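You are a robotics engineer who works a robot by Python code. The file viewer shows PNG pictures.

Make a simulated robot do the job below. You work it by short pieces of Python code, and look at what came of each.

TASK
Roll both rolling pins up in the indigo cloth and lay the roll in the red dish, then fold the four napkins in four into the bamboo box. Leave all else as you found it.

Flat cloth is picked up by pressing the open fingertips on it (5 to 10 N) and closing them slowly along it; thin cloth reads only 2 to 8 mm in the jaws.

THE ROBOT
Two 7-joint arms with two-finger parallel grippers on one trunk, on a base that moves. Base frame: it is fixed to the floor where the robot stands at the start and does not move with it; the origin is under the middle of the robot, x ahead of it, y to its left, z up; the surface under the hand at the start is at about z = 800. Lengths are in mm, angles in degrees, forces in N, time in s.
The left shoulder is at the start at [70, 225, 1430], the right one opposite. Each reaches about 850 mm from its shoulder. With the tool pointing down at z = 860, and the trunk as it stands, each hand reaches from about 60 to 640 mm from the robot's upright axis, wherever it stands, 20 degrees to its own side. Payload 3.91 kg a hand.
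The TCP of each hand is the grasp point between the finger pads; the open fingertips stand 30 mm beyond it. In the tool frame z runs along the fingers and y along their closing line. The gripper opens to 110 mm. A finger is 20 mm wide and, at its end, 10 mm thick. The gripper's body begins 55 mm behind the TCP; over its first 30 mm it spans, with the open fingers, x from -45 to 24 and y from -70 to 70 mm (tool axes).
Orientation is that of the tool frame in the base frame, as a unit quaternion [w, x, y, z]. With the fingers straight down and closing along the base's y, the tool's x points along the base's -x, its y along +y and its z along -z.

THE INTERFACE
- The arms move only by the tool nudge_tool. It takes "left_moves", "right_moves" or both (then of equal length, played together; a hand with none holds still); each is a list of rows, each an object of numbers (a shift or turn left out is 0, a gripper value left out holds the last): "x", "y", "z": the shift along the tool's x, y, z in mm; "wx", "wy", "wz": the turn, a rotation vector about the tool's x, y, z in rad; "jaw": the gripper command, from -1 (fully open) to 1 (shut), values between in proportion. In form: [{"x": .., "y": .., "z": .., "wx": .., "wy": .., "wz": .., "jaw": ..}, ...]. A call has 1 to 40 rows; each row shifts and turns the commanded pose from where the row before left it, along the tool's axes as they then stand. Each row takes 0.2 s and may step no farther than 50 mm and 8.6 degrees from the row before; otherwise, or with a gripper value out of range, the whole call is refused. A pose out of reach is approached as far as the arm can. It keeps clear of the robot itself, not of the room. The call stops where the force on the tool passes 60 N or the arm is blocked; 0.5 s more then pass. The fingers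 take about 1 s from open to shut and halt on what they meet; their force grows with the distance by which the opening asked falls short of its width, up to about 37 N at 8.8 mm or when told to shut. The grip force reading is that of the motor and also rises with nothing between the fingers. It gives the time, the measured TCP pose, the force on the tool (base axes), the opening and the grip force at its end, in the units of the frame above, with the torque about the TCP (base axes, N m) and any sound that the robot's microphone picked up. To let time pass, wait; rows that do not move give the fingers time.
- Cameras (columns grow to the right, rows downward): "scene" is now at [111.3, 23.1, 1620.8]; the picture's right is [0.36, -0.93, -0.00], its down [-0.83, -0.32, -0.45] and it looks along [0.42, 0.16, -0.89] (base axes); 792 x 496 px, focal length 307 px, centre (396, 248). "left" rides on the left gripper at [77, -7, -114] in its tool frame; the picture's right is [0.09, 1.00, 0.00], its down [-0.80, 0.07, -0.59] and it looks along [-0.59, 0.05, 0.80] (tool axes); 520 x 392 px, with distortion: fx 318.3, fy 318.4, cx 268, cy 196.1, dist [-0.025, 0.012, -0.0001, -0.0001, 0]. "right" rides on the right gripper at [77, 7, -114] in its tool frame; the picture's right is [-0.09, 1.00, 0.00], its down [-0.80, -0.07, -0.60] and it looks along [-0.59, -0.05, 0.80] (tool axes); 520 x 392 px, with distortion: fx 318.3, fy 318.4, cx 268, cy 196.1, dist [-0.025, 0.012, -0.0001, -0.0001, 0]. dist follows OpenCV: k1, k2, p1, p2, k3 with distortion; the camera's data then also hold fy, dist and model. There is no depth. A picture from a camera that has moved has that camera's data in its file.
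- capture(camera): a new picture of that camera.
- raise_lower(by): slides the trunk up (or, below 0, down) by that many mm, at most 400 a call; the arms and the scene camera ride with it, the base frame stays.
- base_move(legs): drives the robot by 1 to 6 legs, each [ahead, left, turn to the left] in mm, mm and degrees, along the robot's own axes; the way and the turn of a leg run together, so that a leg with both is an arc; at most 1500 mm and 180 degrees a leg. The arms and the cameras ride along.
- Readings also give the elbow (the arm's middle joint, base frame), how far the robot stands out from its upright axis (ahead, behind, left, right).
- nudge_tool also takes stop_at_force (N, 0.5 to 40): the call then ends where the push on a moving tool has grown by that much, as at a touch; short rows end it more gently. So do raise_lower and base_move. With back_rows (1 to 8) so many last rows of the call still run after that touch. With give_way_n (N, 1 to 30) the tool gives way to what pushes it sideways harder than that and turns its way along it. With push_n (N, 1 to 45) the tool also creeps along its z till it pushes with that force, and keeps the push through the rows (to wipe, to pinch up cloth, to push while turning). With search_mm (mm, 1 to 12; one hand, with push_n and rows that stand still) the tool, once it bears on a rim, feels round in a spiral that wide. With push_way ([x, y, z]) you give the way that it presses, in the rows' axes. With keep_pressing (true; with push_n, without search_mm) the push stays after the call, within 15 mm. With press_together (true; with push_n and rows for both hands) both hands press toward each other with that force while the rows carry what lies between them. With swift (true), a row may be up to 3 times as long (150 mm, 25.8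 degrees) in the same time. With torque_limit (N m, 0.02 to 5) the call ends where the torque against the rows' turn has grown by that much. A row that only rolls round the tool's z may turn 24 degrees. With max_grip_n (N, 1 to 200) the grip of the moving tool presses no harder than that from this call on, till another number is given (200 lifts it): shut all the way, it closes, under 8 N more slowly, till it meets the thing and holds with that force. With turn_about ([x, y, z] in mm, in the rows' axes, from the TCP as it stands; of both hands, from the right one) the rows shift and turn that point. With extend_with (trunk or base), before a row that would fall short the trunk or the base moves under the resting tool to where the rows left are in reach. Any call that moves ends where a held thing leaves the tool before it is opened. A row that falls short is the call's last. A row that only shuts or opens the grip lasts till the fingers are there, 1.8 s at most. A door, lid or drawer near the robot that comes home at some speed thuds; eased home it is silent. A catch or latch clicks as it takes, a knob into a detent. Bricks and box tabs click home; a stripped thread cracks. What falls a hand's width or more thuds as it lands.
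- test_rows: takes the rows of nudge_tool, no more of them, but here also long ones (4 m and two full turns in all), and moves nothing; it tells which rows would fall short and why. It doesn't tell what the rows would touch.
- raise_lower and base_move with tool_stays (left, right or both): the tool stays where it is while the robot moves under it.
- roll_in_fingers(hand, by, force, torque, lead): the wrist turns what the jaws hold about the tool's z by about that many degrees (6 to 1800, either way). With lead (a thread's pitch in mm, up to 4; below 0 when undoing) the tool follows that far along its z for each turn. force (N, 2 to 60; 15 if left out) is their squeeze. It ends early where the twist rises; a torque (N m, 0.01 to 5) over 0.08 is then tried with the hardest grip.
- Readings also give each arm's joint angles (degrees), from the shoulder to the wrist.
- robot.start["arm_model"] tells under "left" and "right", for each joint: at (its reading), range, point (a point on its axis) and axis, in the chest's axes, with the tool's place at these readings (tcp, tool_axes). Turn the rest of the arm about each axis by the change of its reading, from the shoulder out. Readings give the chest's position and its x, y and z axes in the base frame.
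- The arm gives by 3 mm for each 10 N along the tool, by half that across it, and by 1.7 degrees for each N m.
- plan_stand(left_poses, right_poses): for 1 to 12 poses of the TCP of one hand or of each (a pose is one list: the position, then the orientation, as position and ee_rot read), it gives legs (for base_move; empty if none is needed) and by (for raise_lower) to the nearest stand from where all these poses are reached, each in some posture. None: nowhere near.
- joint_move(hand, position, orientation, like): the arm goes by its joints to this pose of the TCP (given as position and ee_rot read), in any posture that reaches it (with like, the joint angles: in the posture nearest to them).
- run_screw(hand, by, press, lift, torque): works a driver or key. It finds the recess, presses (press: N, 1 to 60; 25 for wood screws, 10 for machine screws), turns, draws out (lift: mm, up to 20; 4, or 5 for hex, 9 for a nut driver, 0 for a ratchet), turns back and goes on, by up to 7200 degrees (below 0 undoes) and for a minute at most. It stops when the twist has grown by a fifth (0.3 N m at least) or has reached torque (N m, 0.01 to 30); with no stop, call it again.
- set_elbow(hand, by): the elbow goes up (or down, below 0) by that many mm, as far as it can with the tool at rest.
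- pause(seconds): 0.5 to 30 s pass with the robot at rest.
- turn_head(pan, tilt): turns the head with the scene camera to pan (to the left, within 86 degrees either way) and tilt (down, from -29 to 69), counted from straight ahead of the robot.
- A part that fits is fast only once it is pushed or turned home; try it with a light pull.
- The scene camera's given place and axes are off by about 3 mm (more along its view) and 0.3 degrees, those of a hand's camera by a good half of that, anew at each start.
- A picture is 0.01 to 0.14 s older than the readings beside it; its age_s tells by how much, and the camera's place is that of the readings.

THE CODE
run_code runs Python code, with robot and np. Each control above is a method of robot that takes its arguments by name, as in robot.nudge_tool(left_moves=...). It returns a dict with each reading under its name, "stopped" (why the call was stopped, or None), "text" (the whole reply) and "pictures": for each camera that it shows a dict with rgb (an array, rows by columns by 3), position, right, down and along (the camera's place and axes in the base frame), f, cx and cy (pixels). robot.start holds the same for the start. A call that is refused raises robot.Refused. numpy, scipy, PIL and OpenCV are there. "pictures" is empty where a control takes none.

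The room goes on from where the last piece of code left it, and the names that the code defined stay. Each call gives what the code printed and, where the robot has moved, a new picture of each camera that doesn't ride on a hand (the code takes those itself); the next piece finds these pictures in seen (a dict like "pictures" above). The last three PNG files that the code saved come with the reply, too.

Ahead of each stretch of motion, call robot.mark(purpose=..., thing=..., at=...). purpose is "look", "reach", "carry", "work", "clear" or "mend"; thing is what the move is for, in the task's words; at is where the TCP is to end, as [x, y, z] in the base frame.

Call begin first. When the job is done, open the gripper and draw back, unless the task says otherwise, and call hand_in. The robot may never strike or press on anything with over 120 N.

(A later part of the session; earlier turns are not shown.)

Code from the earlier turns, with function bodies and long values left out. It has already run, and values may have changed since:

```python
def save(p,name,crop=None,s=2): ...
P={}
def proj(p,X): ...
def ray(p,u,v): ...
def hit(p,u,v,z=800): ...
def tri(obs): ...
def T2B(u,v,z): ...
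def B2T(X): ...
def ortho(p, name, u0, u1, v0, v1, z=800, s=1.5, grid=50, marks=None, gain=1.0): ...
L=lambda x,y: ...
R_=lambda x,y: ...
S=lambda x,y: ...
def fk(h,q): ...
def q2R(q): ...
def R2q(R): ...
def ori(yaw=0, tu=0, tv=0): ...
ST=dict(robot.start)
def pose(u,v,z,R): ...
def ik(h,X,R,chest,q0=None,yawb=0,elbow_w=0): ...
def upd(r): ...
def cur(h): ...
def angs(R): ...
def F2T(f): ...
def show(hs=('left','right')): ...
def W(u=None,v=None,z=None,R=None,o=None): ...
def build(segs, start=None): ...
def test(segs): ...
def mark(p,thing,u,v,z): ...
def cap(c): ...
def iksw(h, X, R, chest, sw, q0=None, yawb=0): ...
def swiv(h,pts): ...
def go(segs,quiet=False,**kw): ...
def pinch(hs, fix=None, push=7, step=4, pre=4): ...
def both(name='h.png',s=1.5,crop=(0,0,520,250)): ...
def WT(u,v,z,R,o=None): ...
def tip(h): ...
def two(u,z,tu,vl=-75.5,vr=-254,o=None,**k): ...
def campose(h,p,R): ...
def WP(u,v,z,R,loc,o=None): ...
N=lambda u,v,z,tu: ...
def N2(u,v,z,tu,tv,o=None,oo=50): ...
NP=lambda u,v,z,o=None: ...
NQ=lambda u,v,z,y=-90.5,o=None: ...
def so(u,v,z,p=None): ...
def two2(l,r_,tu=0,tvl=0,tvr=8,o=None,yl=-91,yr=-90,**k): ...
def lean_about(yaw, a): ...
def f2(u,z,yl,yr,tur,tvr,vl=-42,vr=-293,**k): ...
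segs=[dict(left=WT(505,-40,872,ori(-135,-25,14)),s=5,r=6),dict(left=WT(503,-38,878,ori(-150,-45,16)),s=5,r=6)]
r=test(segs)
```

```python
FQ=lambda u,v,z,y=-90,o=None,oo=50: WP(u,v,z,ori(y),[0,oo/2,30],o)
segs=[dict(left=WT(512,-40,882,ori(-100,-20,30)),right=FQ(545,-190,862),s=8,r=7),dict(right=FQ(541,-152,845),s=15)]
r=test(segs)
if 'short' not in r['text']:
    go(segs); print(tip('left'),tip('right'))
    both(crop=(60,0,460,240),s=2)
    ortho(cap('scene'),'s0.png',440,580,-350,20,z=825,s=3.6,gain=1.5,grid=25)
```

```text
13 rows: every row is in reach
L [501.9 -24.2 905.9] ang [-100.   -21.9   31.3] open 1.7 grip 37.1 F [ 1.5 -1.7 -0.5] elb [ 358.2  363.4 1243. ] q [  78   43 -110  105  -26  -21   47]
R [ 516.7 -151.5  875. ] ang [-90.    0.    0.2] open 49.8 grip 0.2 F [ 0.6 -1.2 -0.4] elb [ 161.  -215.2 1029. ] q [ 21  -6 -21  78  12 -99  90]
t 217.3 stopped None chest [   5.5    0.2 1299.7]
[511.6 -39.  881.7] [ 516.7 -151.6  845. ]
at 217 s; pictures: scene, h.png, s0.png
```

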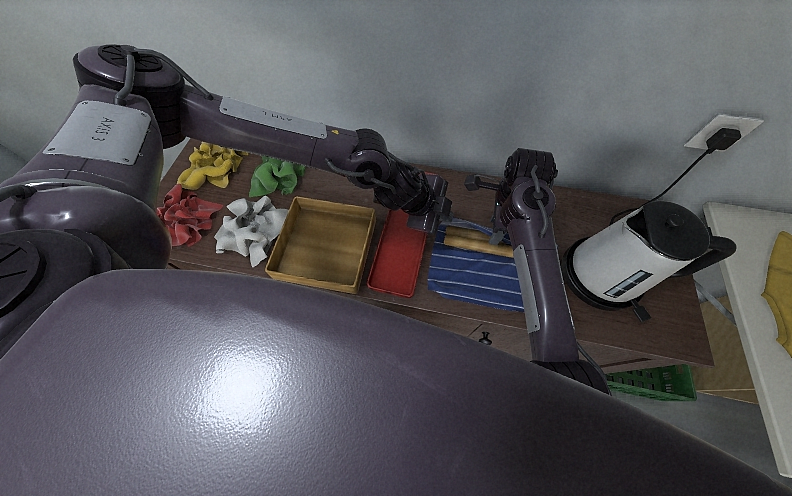

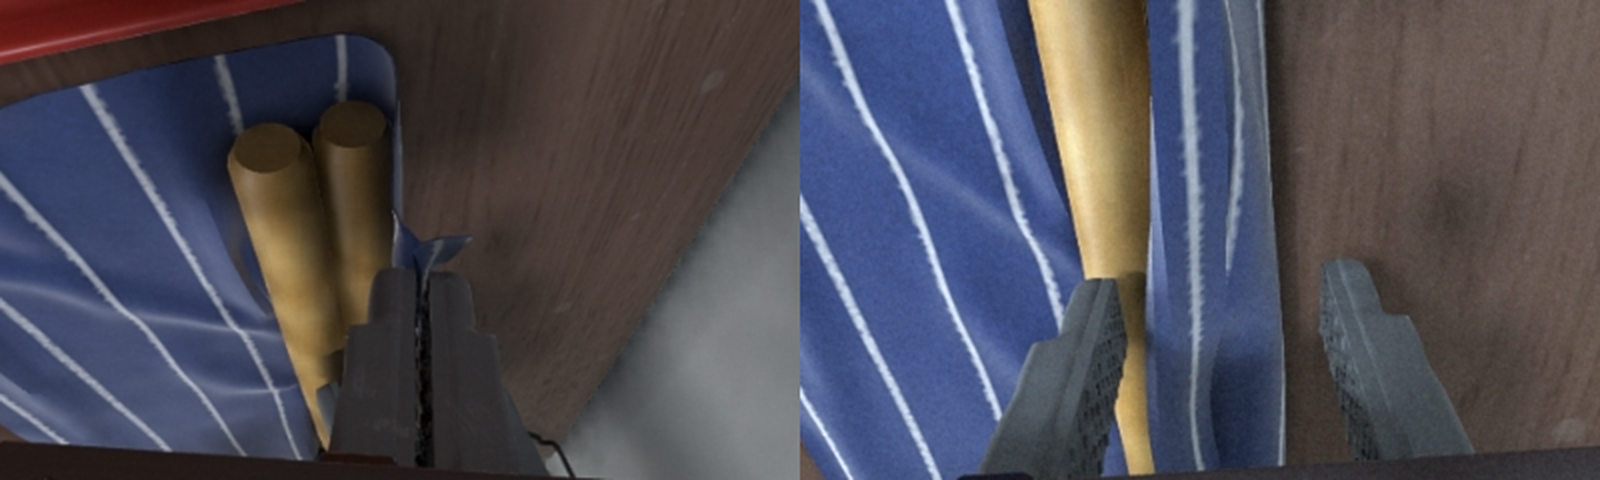

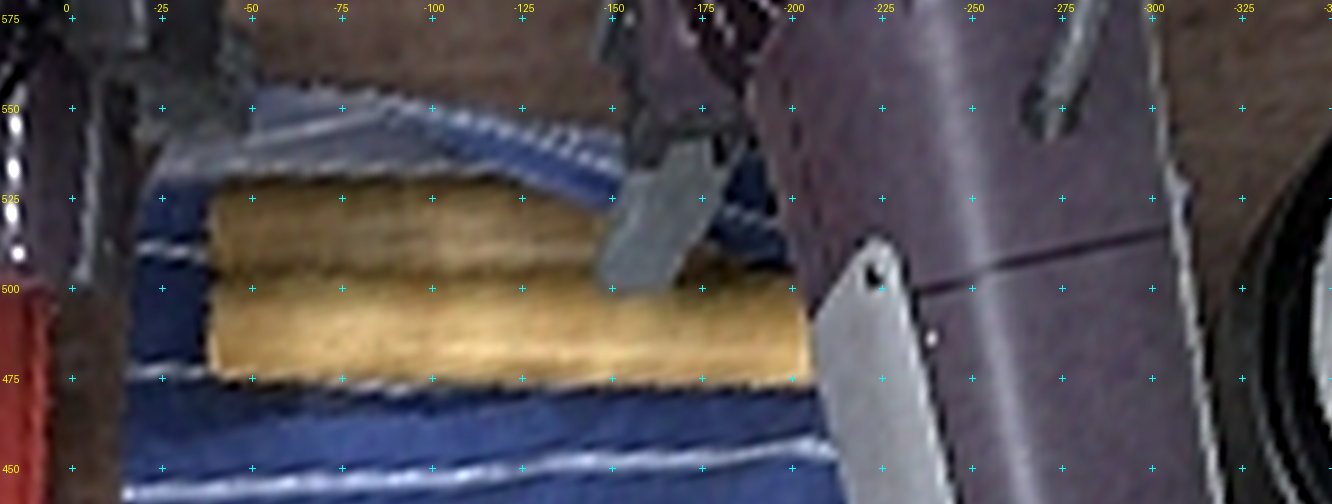

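```python
C=B2T(P['scene']['position'])
def su(u,z): return round(C[0]+(u-3-C[0])*(C[2]-z)/(C[2]-825),1)
for n,px,uo in [('fold',(235,135),521),('stripe',(258,135),533),('edge',(274,135),540),('edge',(274,70),544),('fold',(235,70),528)]:
    print(n,[(z,B2T(hit(P['right'],*px,z))[:2],su(uo,z)) for z in(830,840,850,860)])
save(P['right'],'r0.png',(170,0,370,240),4.5)
```

```text
fold [(830, array([ 499.2, -148.6]), np.float64(515.0)), (840, array([ 500.7, -143.9]), np.float64(509.0)), (850, array([ 502.3, -139.2]), np.float64(502.9)), (860, array([ 503.9, -134.6]), np.float64(496.9))]
stripe [(830, array([ 511.7, -149.7]), np.float64(526.9)), (840, array([ 512.4, -145. ]), np.float64(520.7)), (850, array([ 513.2, -140.2]), np.float64(514.5)), (860, array([ 514. , -135.5]), np.float64(508.3))]
edge [(830, array([ 520.3, -150.5]), np.float64(533.8)), (840, array([ 520.6, -145.7]), np.float64(527.5)), (850, array([ 520.8, -140.9]), np.float64(521.2)), (860, array([ 521. , -136.1]), np.float64(514.9))]
edge [(830, array([ 523. , -116.4]), np.float64(537.8)), (840, array([ 523.1, -113.8]), np.float64(531.4)), (850, array([ 523.1, -111.1]), np.float64(525.1)), (860, array([ 523.2, -108.4]), np.float64(518.7))]
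fold [(830, array([ 504.3, -114.7]), np.float64(521.9)), (840, array([ 505.5, -112.2]), np.float64(515.8)), (850, array([ 506.8, -109.6]), np.float64(509.7)), (860, array([ 508. , -107.1]), np.float64(503.5))]
at 217 s; pictures: r0.png
```

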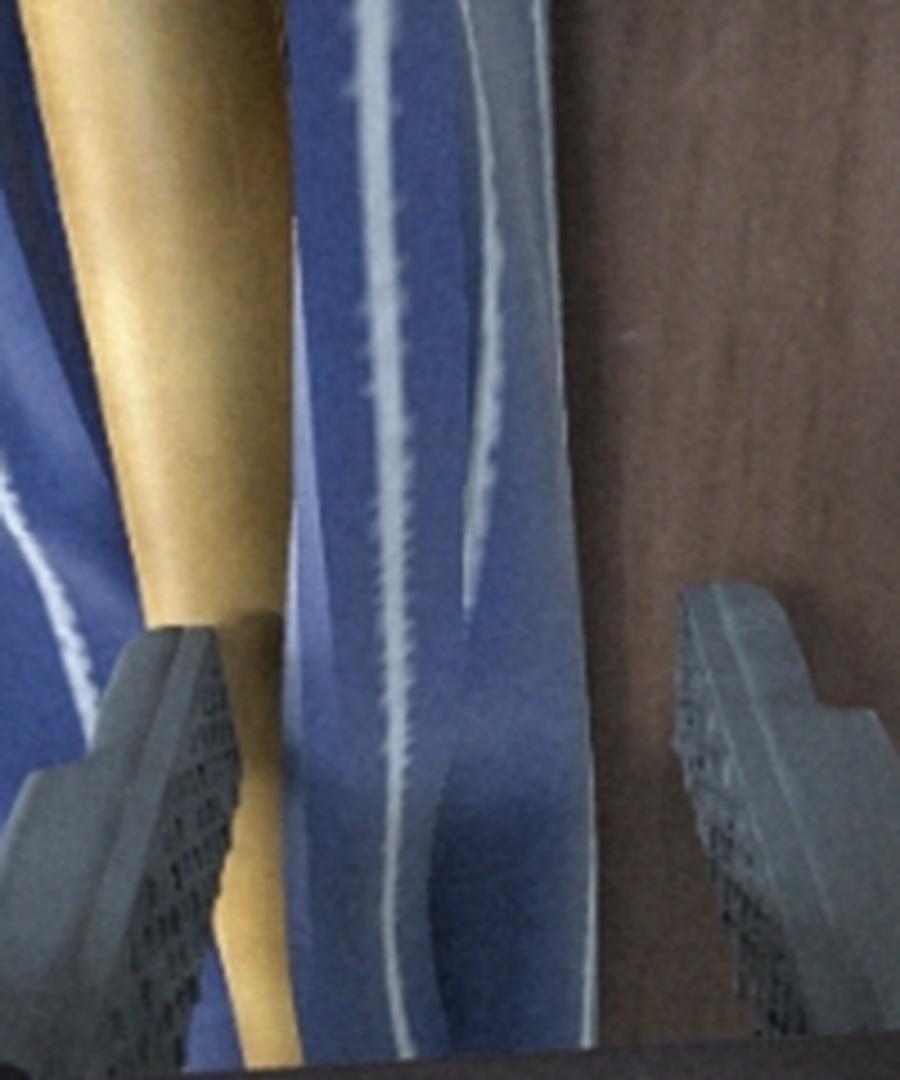

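```python
go([dict(right=FQ(536,-165,834),s=8),dict(right=FQ(519,-165,834),s=5),dict(right=FQ(510,-165,838),s=4),dict(right=FQ(503,-165,846),s=4)])
cap('right');save(P['right'],'r0.png',(140,0,400,240),3.5)
ortho(cap('scene'),'s0.png',440,580,-350,20,z=825,s=3.6,gain=1.5,grid=25)
```

```text
R [ 478.3 -165.3  875.8] ang [-90.    0.    0.2] open 49.8 grip 0.1 F [ 1.4 -0.4 -1.2] elb [ 124.5 -227.4 1014. ] q [  14   -3  -22   88   13 -102   90]
t 220.2 stopped None chest [   5.1    0.2 1299.7]
at 220 s; pictures: scene, r0.png, s0.png
```

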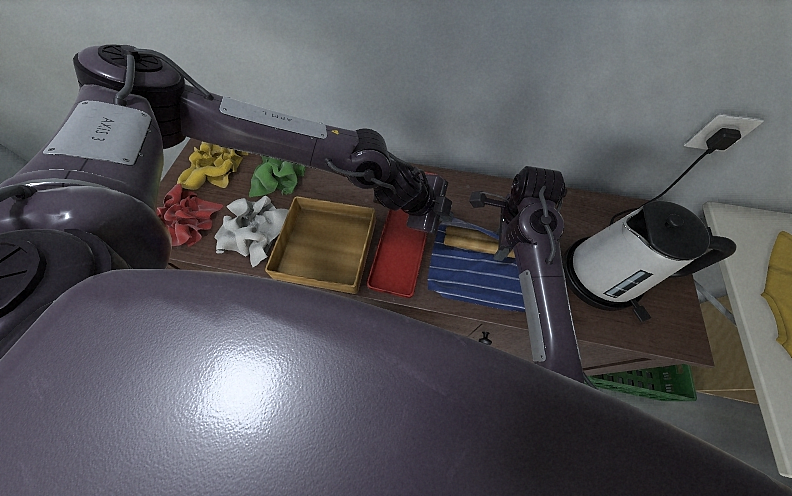

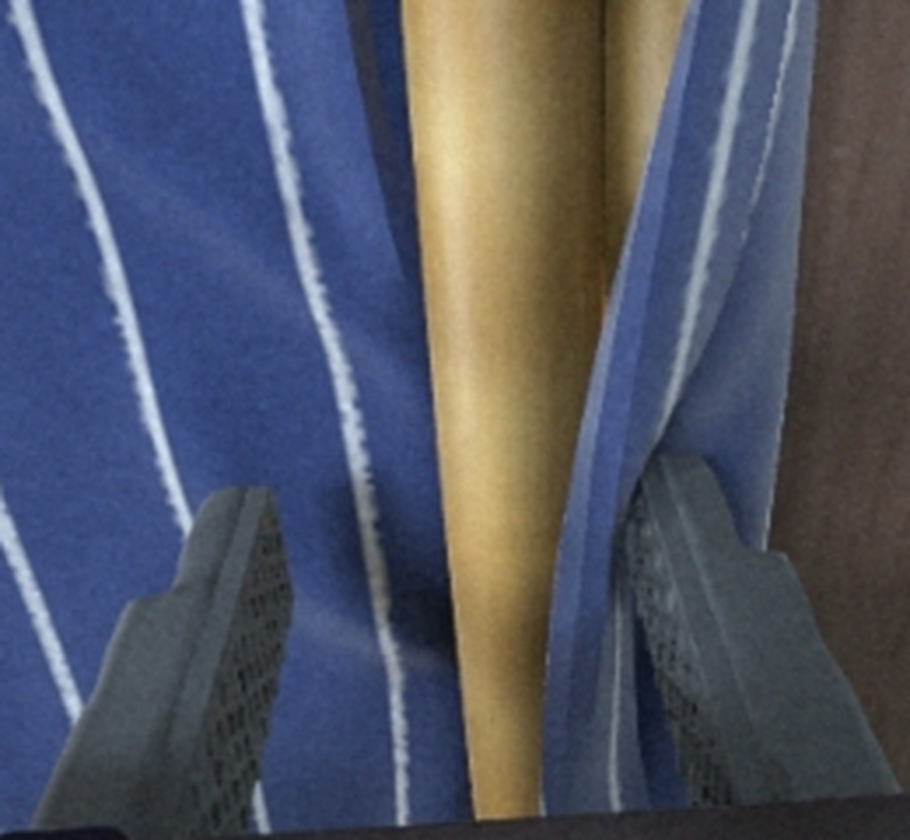

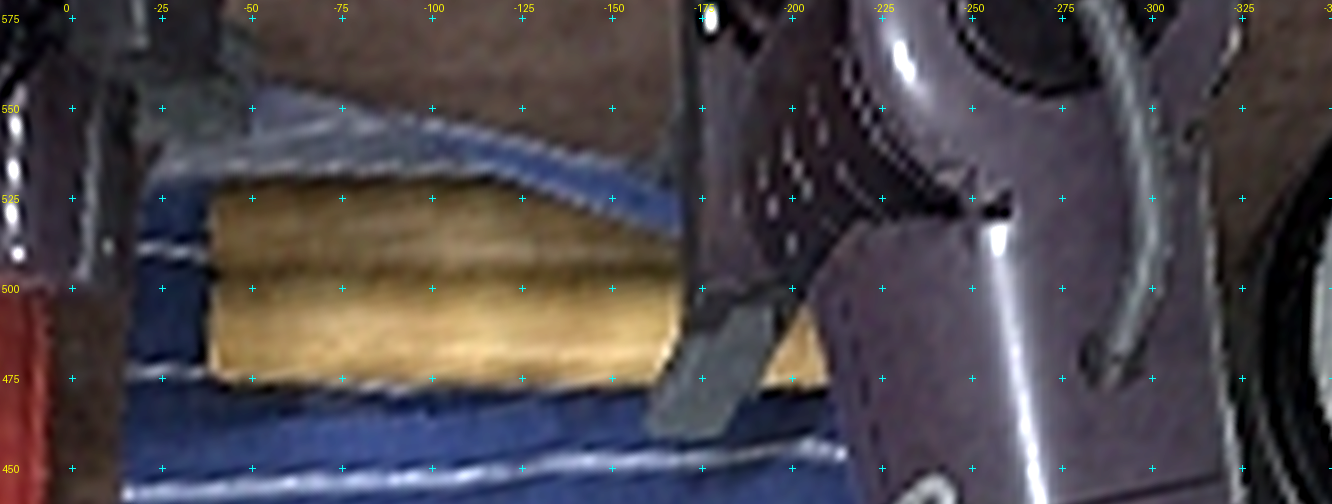

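```python
segs=[dict(right=FQ(520,-175,868),s=12),dict(right=FQ(545,-228,868),left=WT(514,-36,880,ori(-92,-5,10)),s=15),dict(left=WT(515,-32,878,ori(-90,0,-12)),s=5,r=6)]
r=test(segs)
if 'short' not in r['text']:
    go(segs); print(tip('left'),tip('right'))
    both(crop=(60,0,460,240),s=2)
    ortho(cap('scene'),'s0.png',440,580,-350,20,z=825,s=3.6,gain=1.5,grid=25)
```

```text
11 rows: every row is in reach
L [515.5 -40.3 907.5] ang [-90.   -0.1 -12.1] open 1.7 grip 36.8 F [ 2.1 -1.4  0.3] elb [ 399.   144.8 1282. ] q [  88    0 -116   64  -77    6   74]
R [ 519.5 -229.2  897.2] ang [-90.    0.2  -0.4] open 49.8 grip 0.1 F [ 0.9  0.1 -0.6] elb [ 160.5 -236.4 1029. ] q [  21   -3  -12   82   11 -103   83]
t 223.4 stopped None chest [   5.9   -1.8 1300.3]
[515.6 -34.  878.2] [ 519.4 -229.   867.2]
at 226 s; pictures: scene, h.png, s0.png
```

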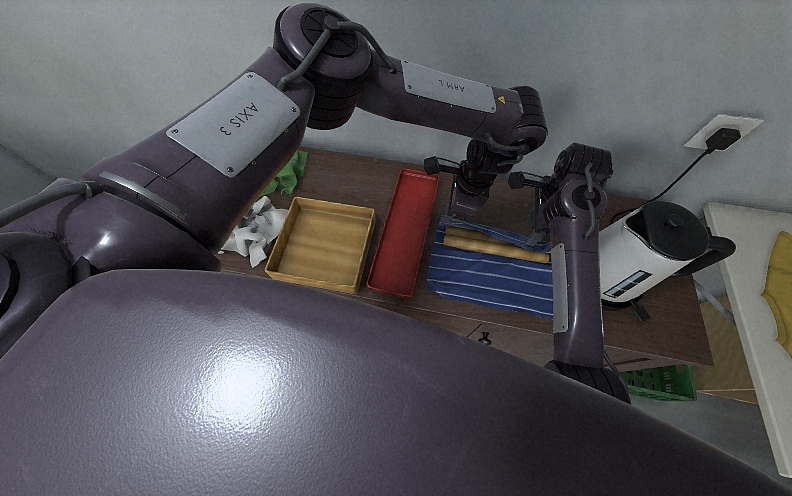

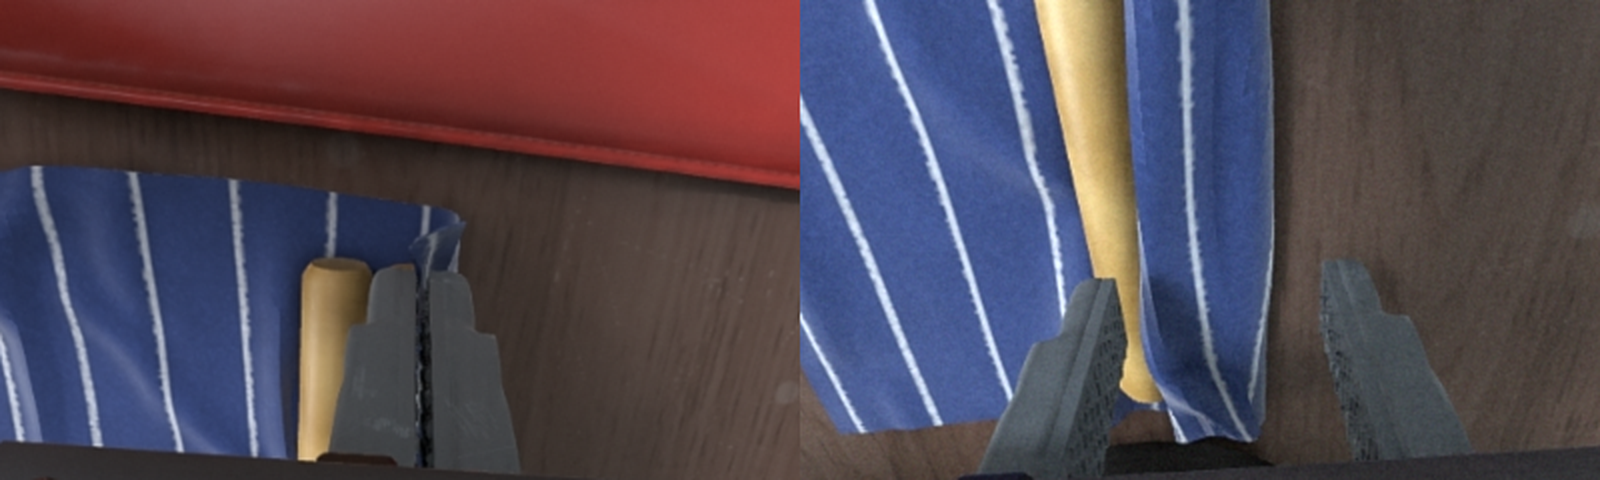

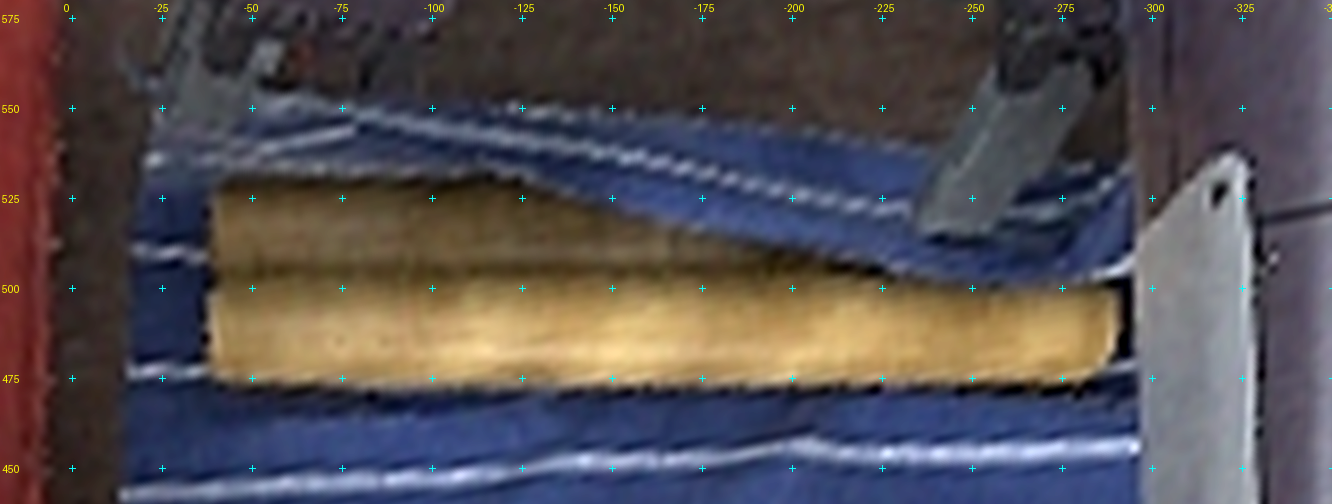

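```python
mark('work','indigo cloth, first flap over the pins',482,-34,863)
segs=[dict(left=WT(498,-34,858,ori(-100,-4,-4)),right=W(470,-250,900,o=36),s=12),dict(left=WT(482,-33,840,ori(-110,-10,0)),right=W(420,-262,890,ori(-60)),s=8,r=5),dict(left=WT(478,-33,833,ori(-112,-14,0)),s=4)]
r=test(segs)
if 'short' not in r['text']:
    go(segs); print(tip('left'),tip('right'))
    both(crop=(60,0,460,240),s=2)
    ortho(cap('scene'),'s0.png',320,580,-350,20,z=825,s=3.6,gain=1.5,grid=25)
```

```text
15 rows: every row is in reach
L [470.1 -32.5 862.2] ang [-112.   -13.9   -0.2] open 1.7 grip 37.1 F [ 2.8 -0.3  0.4] elb [ 406.   205.4 1281. ] q [  89   12 -123   92  -56  -16   67]
R [ 420.  -261.   890.6] ang [-60.   -0.1   0.2] open 35.6 grip 0.1 F [-0.1 -0.3 -1. ] elb [  66.5 -228.9 1001. ] q [   2   -2   -3  104   -6 -106   60]
t 229.6 stopped None chest [   4.7   -1.4 1299.5]
[477.3 -32.4 833.1] [ 420.1 -261.1  860.6]
at 230 s; pictures: scene, h.png, s0.png
```

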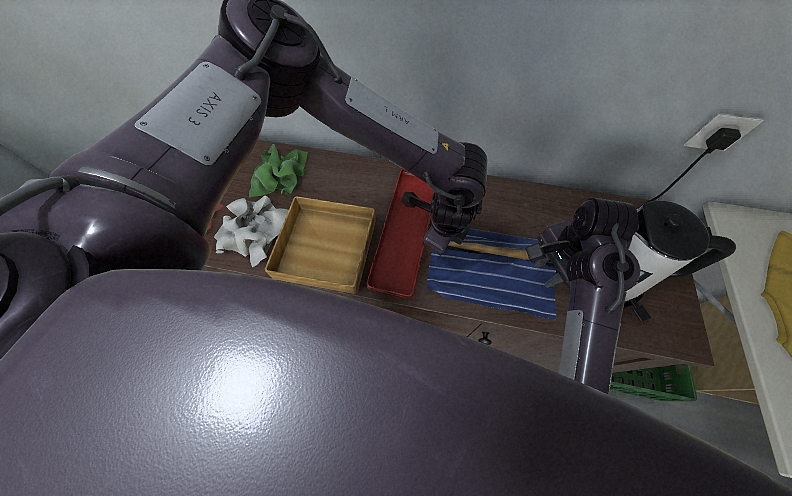

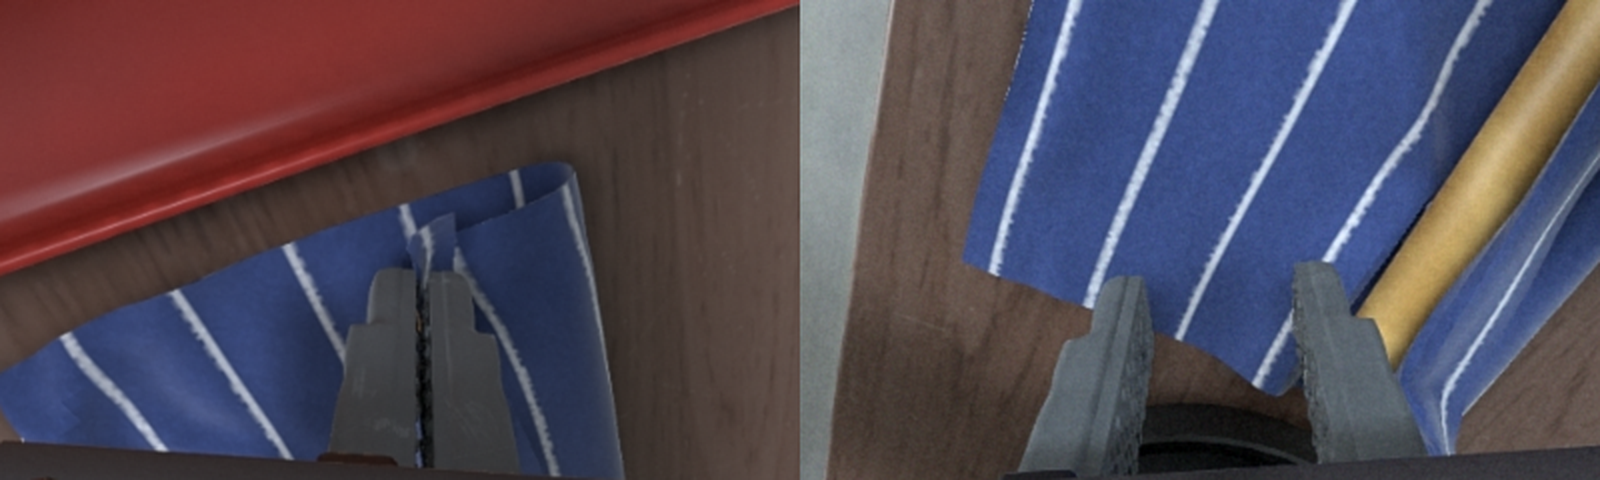

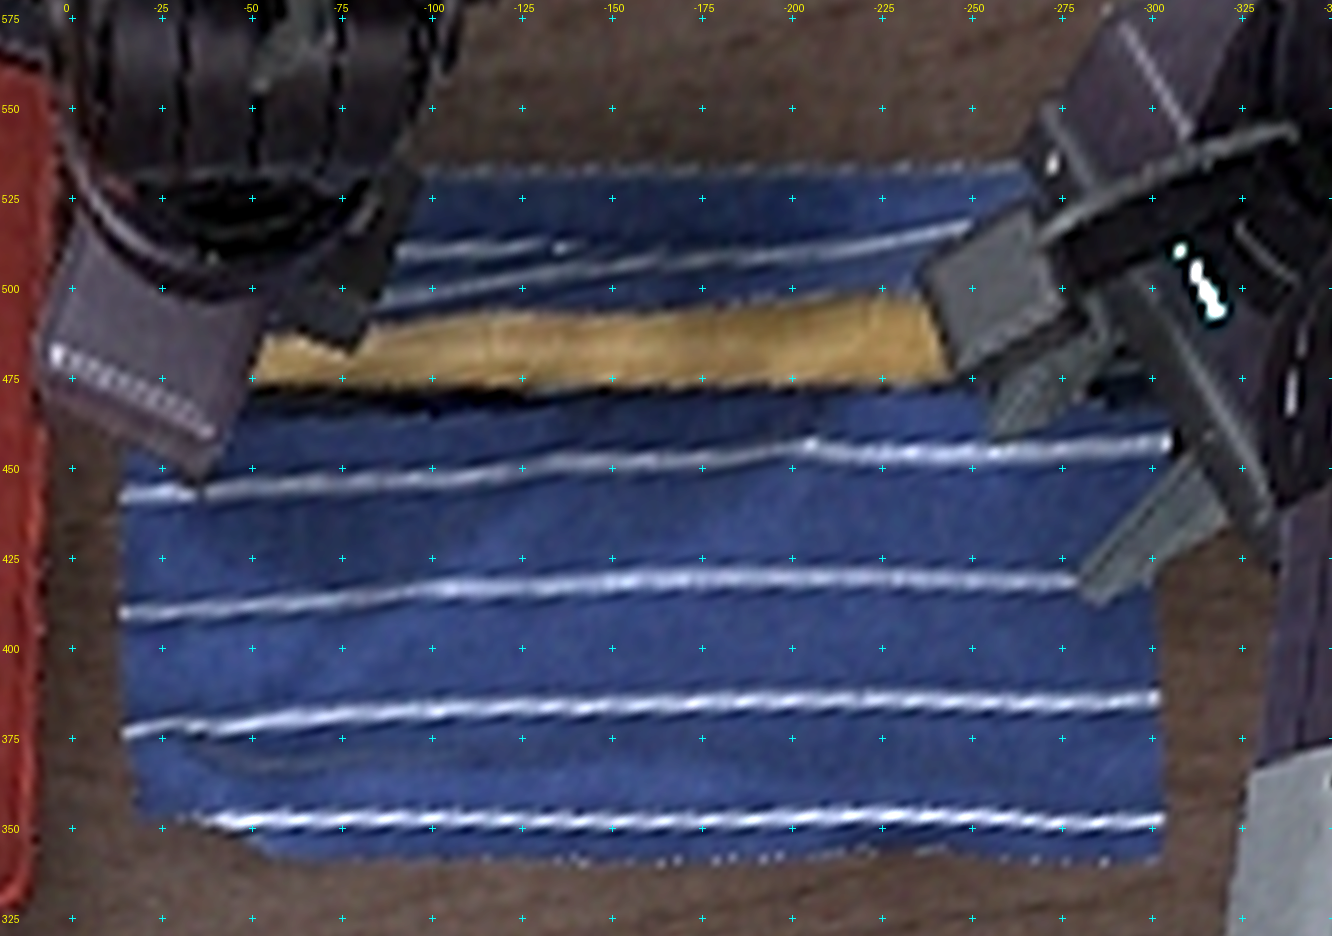

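```python
mark('clear','indigo cloth, first flap',465,-35,930)
go([dict(left=WT(472,-33,833,ori(-112,-14,0),16),n=3)],quiet=True)
upd(robot.raise_lower(by=65))
mark('reach','indigo cloth, near edge',368,-75,831)
segs=[dict(left=W(385,-72,885,ori(-92),36),right=W(372,-257,885,ori(-88),36),s=35),dict(left=W(368,-75,850,ori(-89)),right=W(370,-255,850,ori(-89)),s=25)]
r=test(segs)
if 'short' not in r['text']:
    go(segs)
    ortho(cap('right'),'r.png',320,540,-330,-190,z=801,s=4,grid=10)
    ortho(cap('left'),'l.png',320,540,-130,10,z=801,s=4,grid=10)
    ortho(cap('scene'),'s0.png',400,580,-350,20,z=825,s=3.6,gain=1.5,grid=25)
```

```text
6 rows: every row is in reach
L [368.5 -74.7 850. ] ang [-89.1  -0.4   0.3] open 35.6 grip 0.1 F [ 1.6 -1.3  0.6] elb [ 387.   170.1 1267. ] q [  73    4 -119   82  -57  -14   89]
R [ 369.8 -255.   850.6] ang [-89.   -0.1  -0.2] open 35.6 grip 0.0 F [-0.2 -1.1 -0.7] elb [   7.3 -231.3 1065. ] q [ -9   1  -7  98   6 -89  81]
t 234.2 stopped None chest [   4.3   -1.5 1365. ]
at 234 s; pictures: scene, r.png, l.png, s0.png
```

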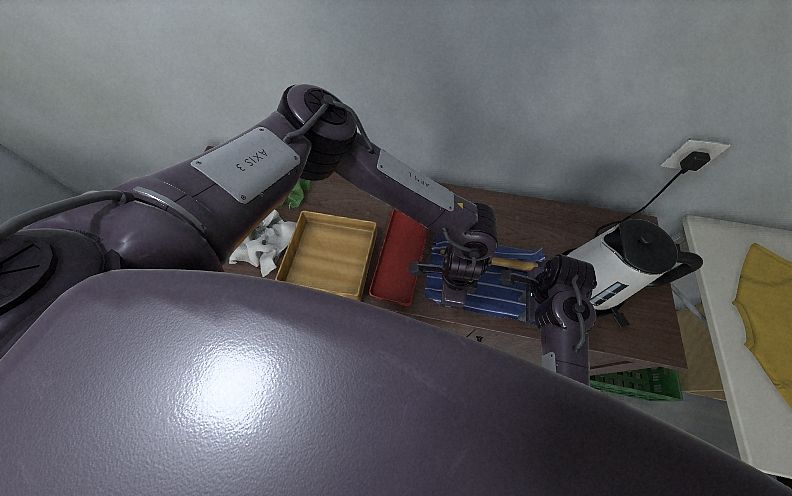

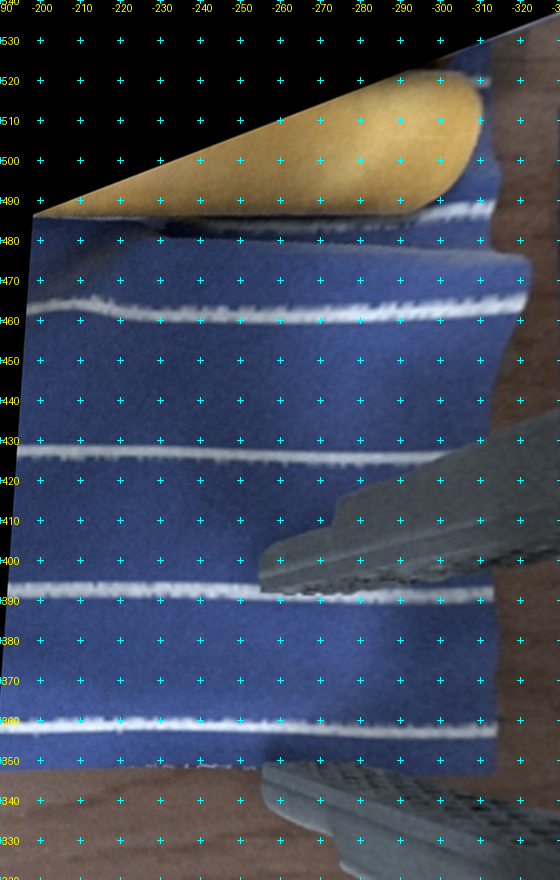

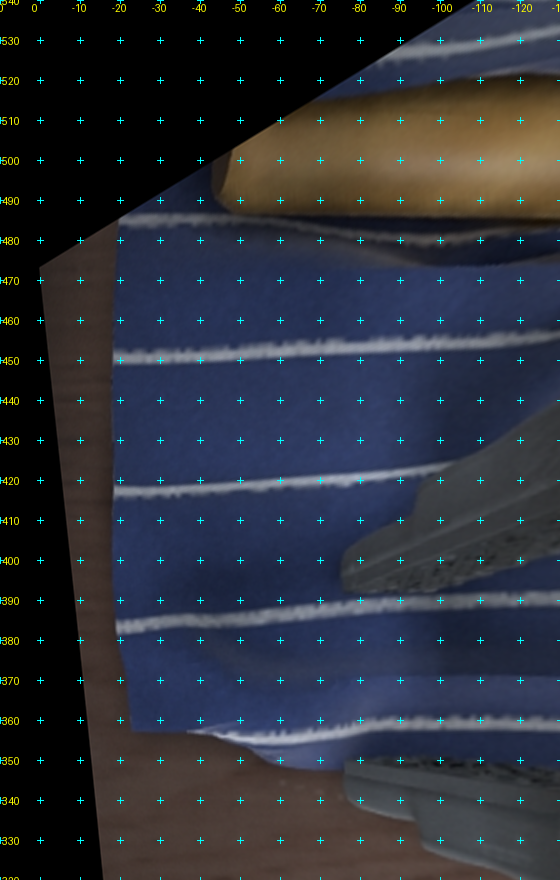

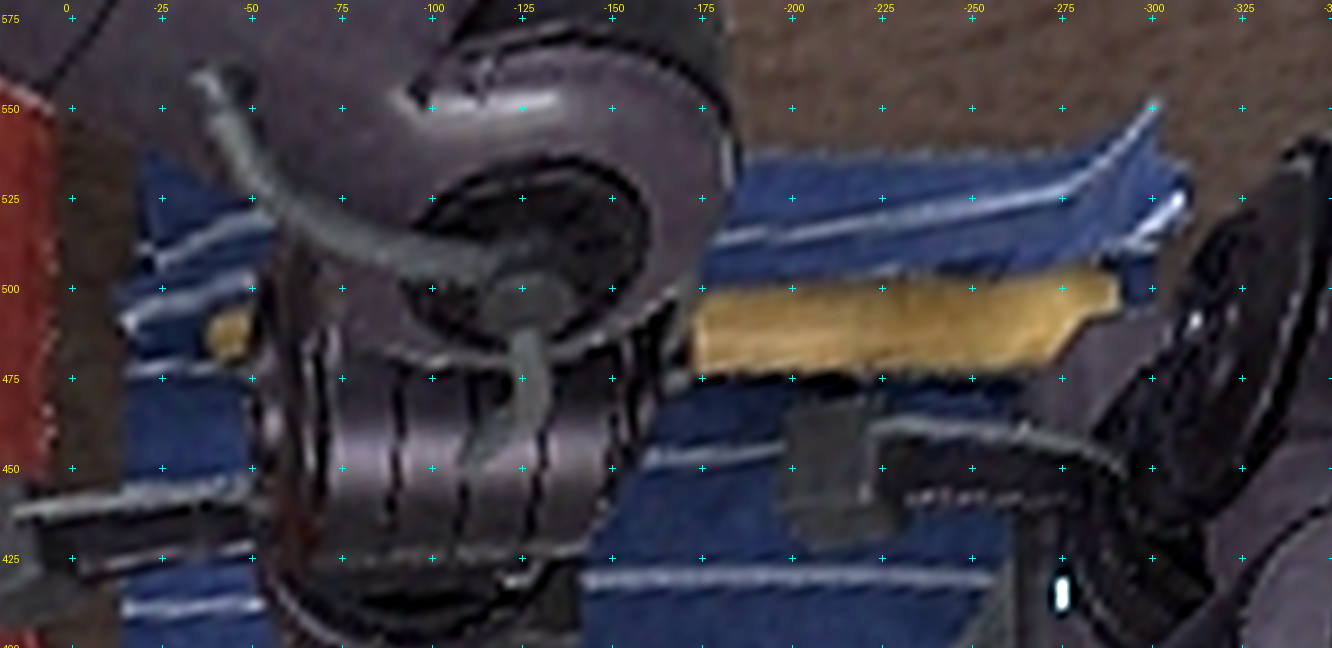

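```python
show()
p=cap('scene'); save(p,'scene.png',None,1) if False else None
```

```text
L [368.5 -74.7 850. ] ang [-89.1  -0.4   0.3] open 35.6 grip 0.1 F [ 1.6 -1.3  0.6] elb [ 387.   170.1 1267. ] q [  73    4 -119   82  -57  -14   89]
R [ 369.8 -255.   850.6] ang [-89.   -0.1  -0.2] open 35.6 grip 0.0 F [-0.2 -1.1 -0.7] elb [   7.3 -231.3 1065. ] q [ -9   1  -7  98   6 -89  81]
t 234.2 stopped None chest [   4.3   -1.5 1365. ]
at 234 s; pictures: none, as the robot has not moved
```

```python
p=cap('scene'); save(p,'scene.png',None,1.6)
ortho(p,'o.png',300,760,-400,400,800,1.5,50)
both('h.png',1.5,(0,0,520,392))
```

```text
at 234 s; pictures: scene.png, o.png, h.png
```

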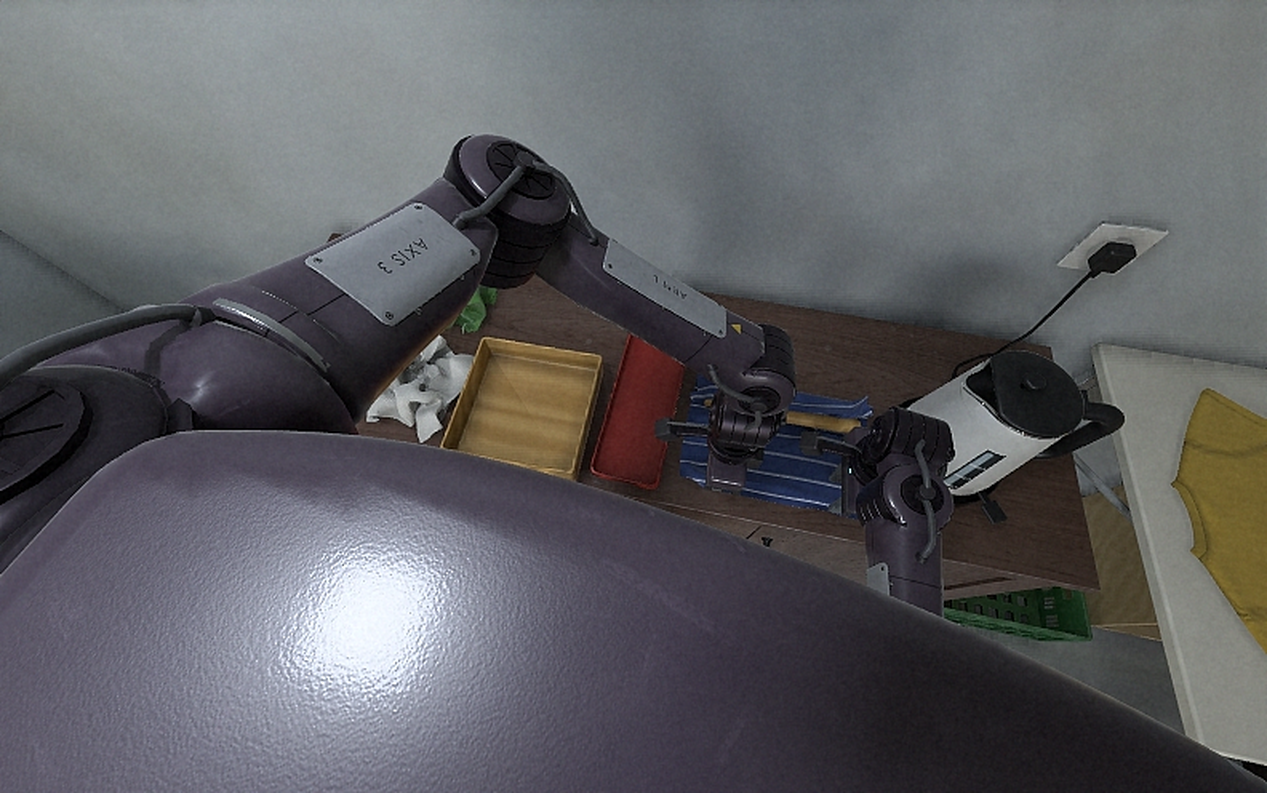

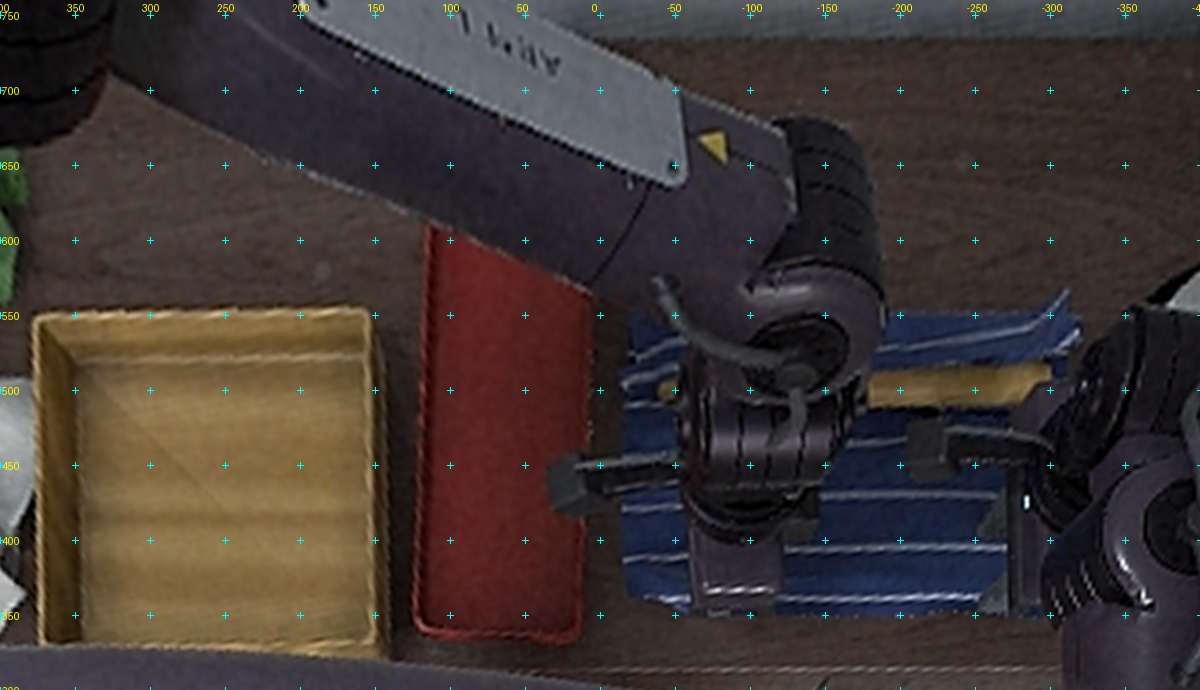

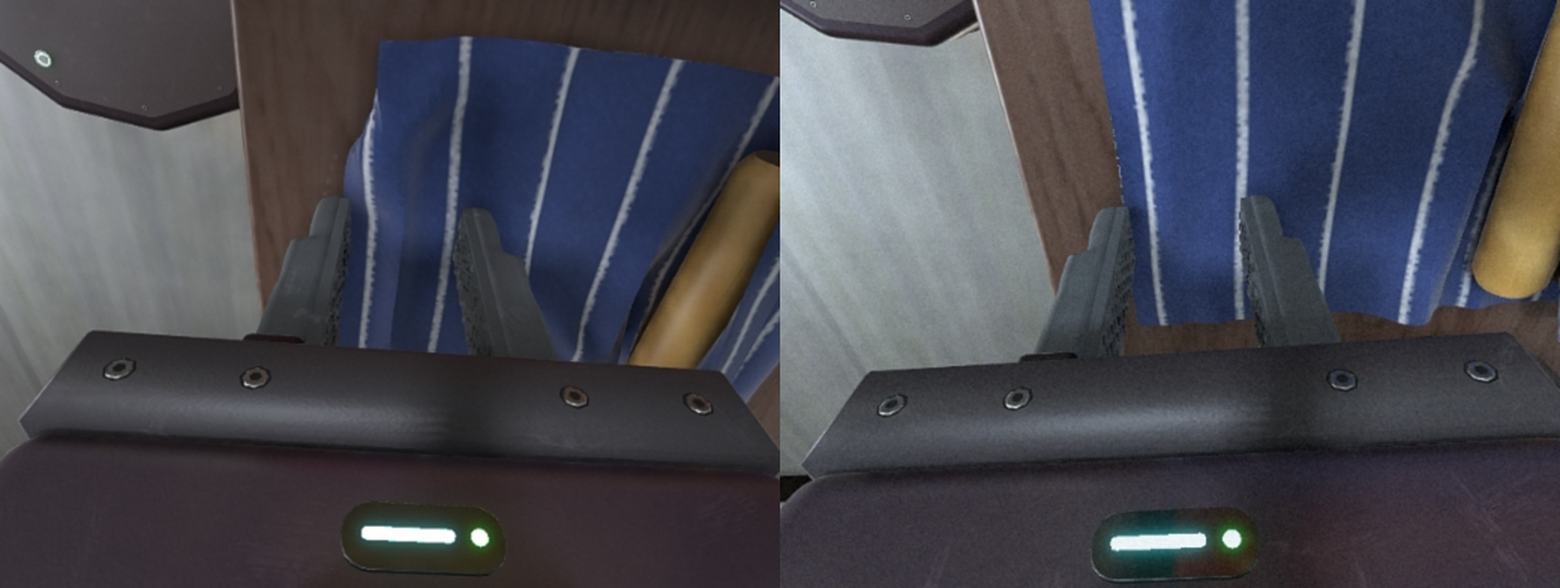

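```python
def two(u,z,tu,vl=-75.5,vr=-254,o=None,yaw=-89,**k): return dict(left=WT(u,vl,z,ori(yaw,tu),o),right=WT(u,vr,z,ori(yaw,tu),o),**k)
path=[two(388,803,0),two(398,845,-3),two(430,888,-8),two(476,908,-12),two(520,900,-12),two(552,872,-8),two(566,838,-3),two(556,806,0)]
r=test(path)
for h in('left','right'):
    q0=ST[h+'_joints'] if h+'_joints' in ST else None
print([k for k in ST])
```

```text
13 rows: every row is in reach
['stopped', 'text', 't', 'left_position', 'left_ee_rot', 'left_ft_force', 'left_moment', 'left_opening', 'left_grip_force', 'left_joint angles', 'left_elbow', 'right_position', 'right_ee_rot', 'right_ft_force', 'right_moment', 'right_opening', 'right_grip_force', 'right_joint angles', 'right_elbow', 'trunk travel left (down, up)', 'robot x, y, heading', 'stands out', 'chest position', 'chest axes', 'head pan, tilt', 'pictures', 'arm_model', "left joints allow a turn about the tool's z of", "right joints allow a turn about the tool's z of", 'stopped in row 3 (left hand)', 'left_mean force', 'right_mean force']
at 234 s; pictures: scene
```

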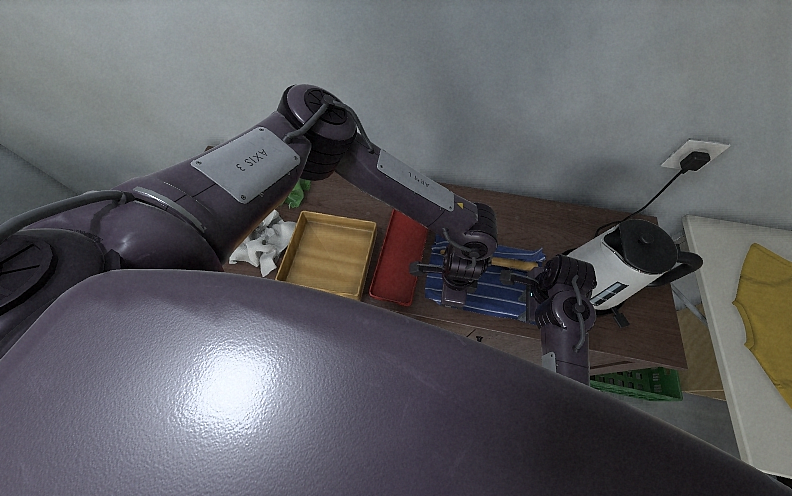

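```python
mark('reach','near edge of the indigo cloth',372,-165,831)
go([dict(left=W(372,-75,833),right=W(372,-255,833),s=12)])
pinch(['left','right'],fix={'left':(1,0,0),'right':(1,0,0)})
both('h.png',1.5,(0,0,520,260))
```

```text
L [371.9 -75.1 833.3] ang [-89.1  -0.4   0.3] open 35.6 grip 0.0 F [ 1.3 -0.8 -0.1] elb [ 383.2  165.6 1257. ] q [  71    4 -120   79  -56  -14   87]
R [ 371.8 -254.7  832.4] ang [-89.   -0.1  -0.2] open 35.6 grip 0.0 F [-0.5  0.2 -2. ] elb [  10.6 -229.8 1065. ] q [ -8   0  -7  94   6 -86  80]
t 235.1 stopped None chest [   4.5   -1.6 1365. ]
[]
L [387.5 -75.7 830.9] ang [-89.3  -0.1   0.1] open 1.7 grip 37.3 F [-0.9 -0.4  7. ] elb [ 381.7  162.8 1257. ] q [  71    3 -120   75  -56  -11   84]
R [ 388.4 -254.8  831.2] ang [-89.3  -0.2   0. ] open 2.0 grip 37.0 F [-2.1  0.   7. ] elb [  28.7 -230.8 1064. ] q [ -4   0  -7  91   6 -86  81]
t 238.4 stopped None chest [   2.5   -1.  1365. ]
at 238 s; pictures: scene, h.png
```

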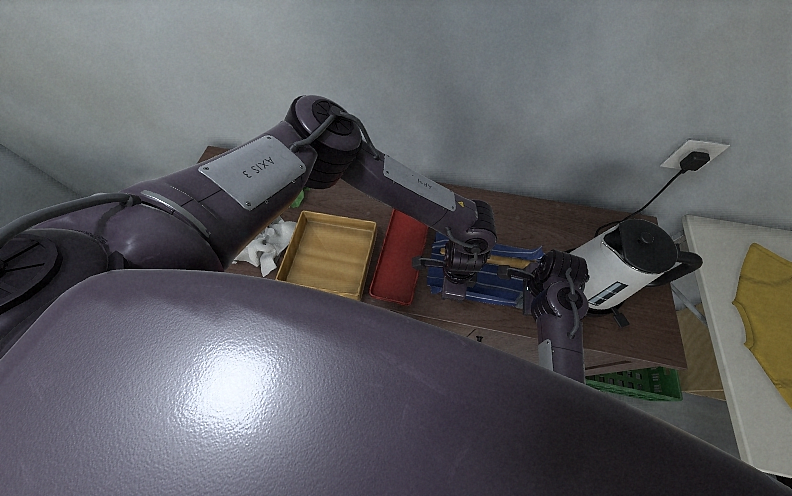

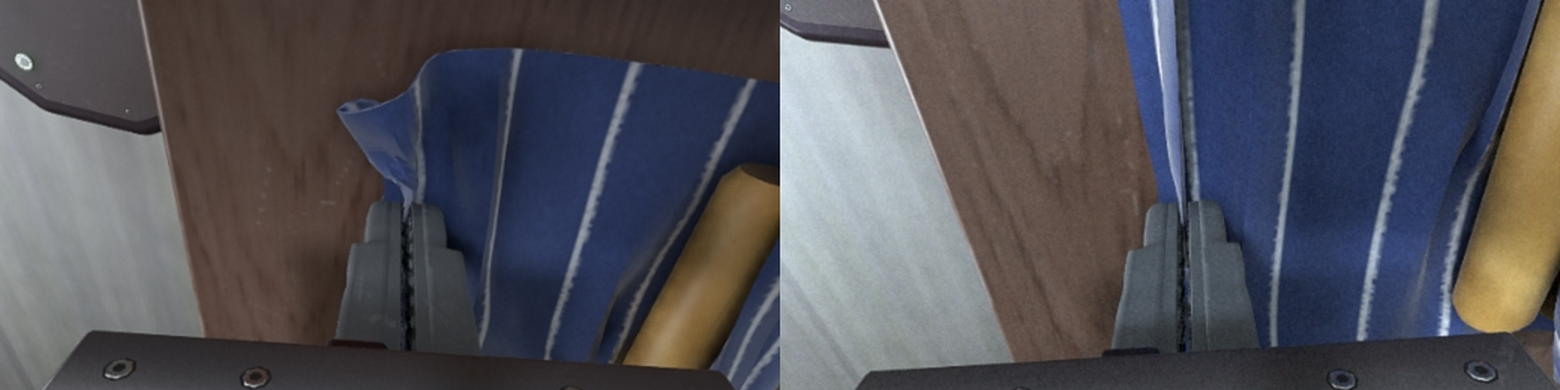

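```python
mark('work','roll the indigo cloth over both rolling pins',556,-165,836)
path=[two(396,845,-3,vl=-76.5,vr=-253.5,s=25),two(428,888,-8,vl=-76.5,vr=-253.5,s=25),two(476,910,-12,vl=-76.5,vr=-253.5,s=25),two(520,903,-12,vl=-76.5,vr=-253.5,s=25),two(548,880,-8,vl=-76.5,vr=-253.5,s=20)]
go(path)
print(tip('left'),tip('right'))
both('h.png',1.5,(0,0,520,330))
p=cap('scene'); ortho(p,'o.png',330,700,-380,60,815,2,50)
```

```text
L [543.7 -74.9 908.4] ang [-89.   -8.2   0.2] open 1.7 grip 36.8 F [ 0.4 -0.4 -0.7] elb [ 395.9  156.4 1308. ] q [  81    2 -117   61  -58   -3   72]
R [ 542.9 -252.4  906.8] ang [-88.9  -8.1  -0.1] open 2.0 grip 36.9 F [-0.3 -1.7 -1.4] elb [ 152. -233. 1090.] q [ 19  -3  -7  75   7 -86  80]
t 241.4 stopped None chest [   5.6   -1.3 1365.3]
[547.9 -75.  878.7] [ 547.1 -252.3  877.1]
at 242 s; pictures: scene, h.png, o.png
```

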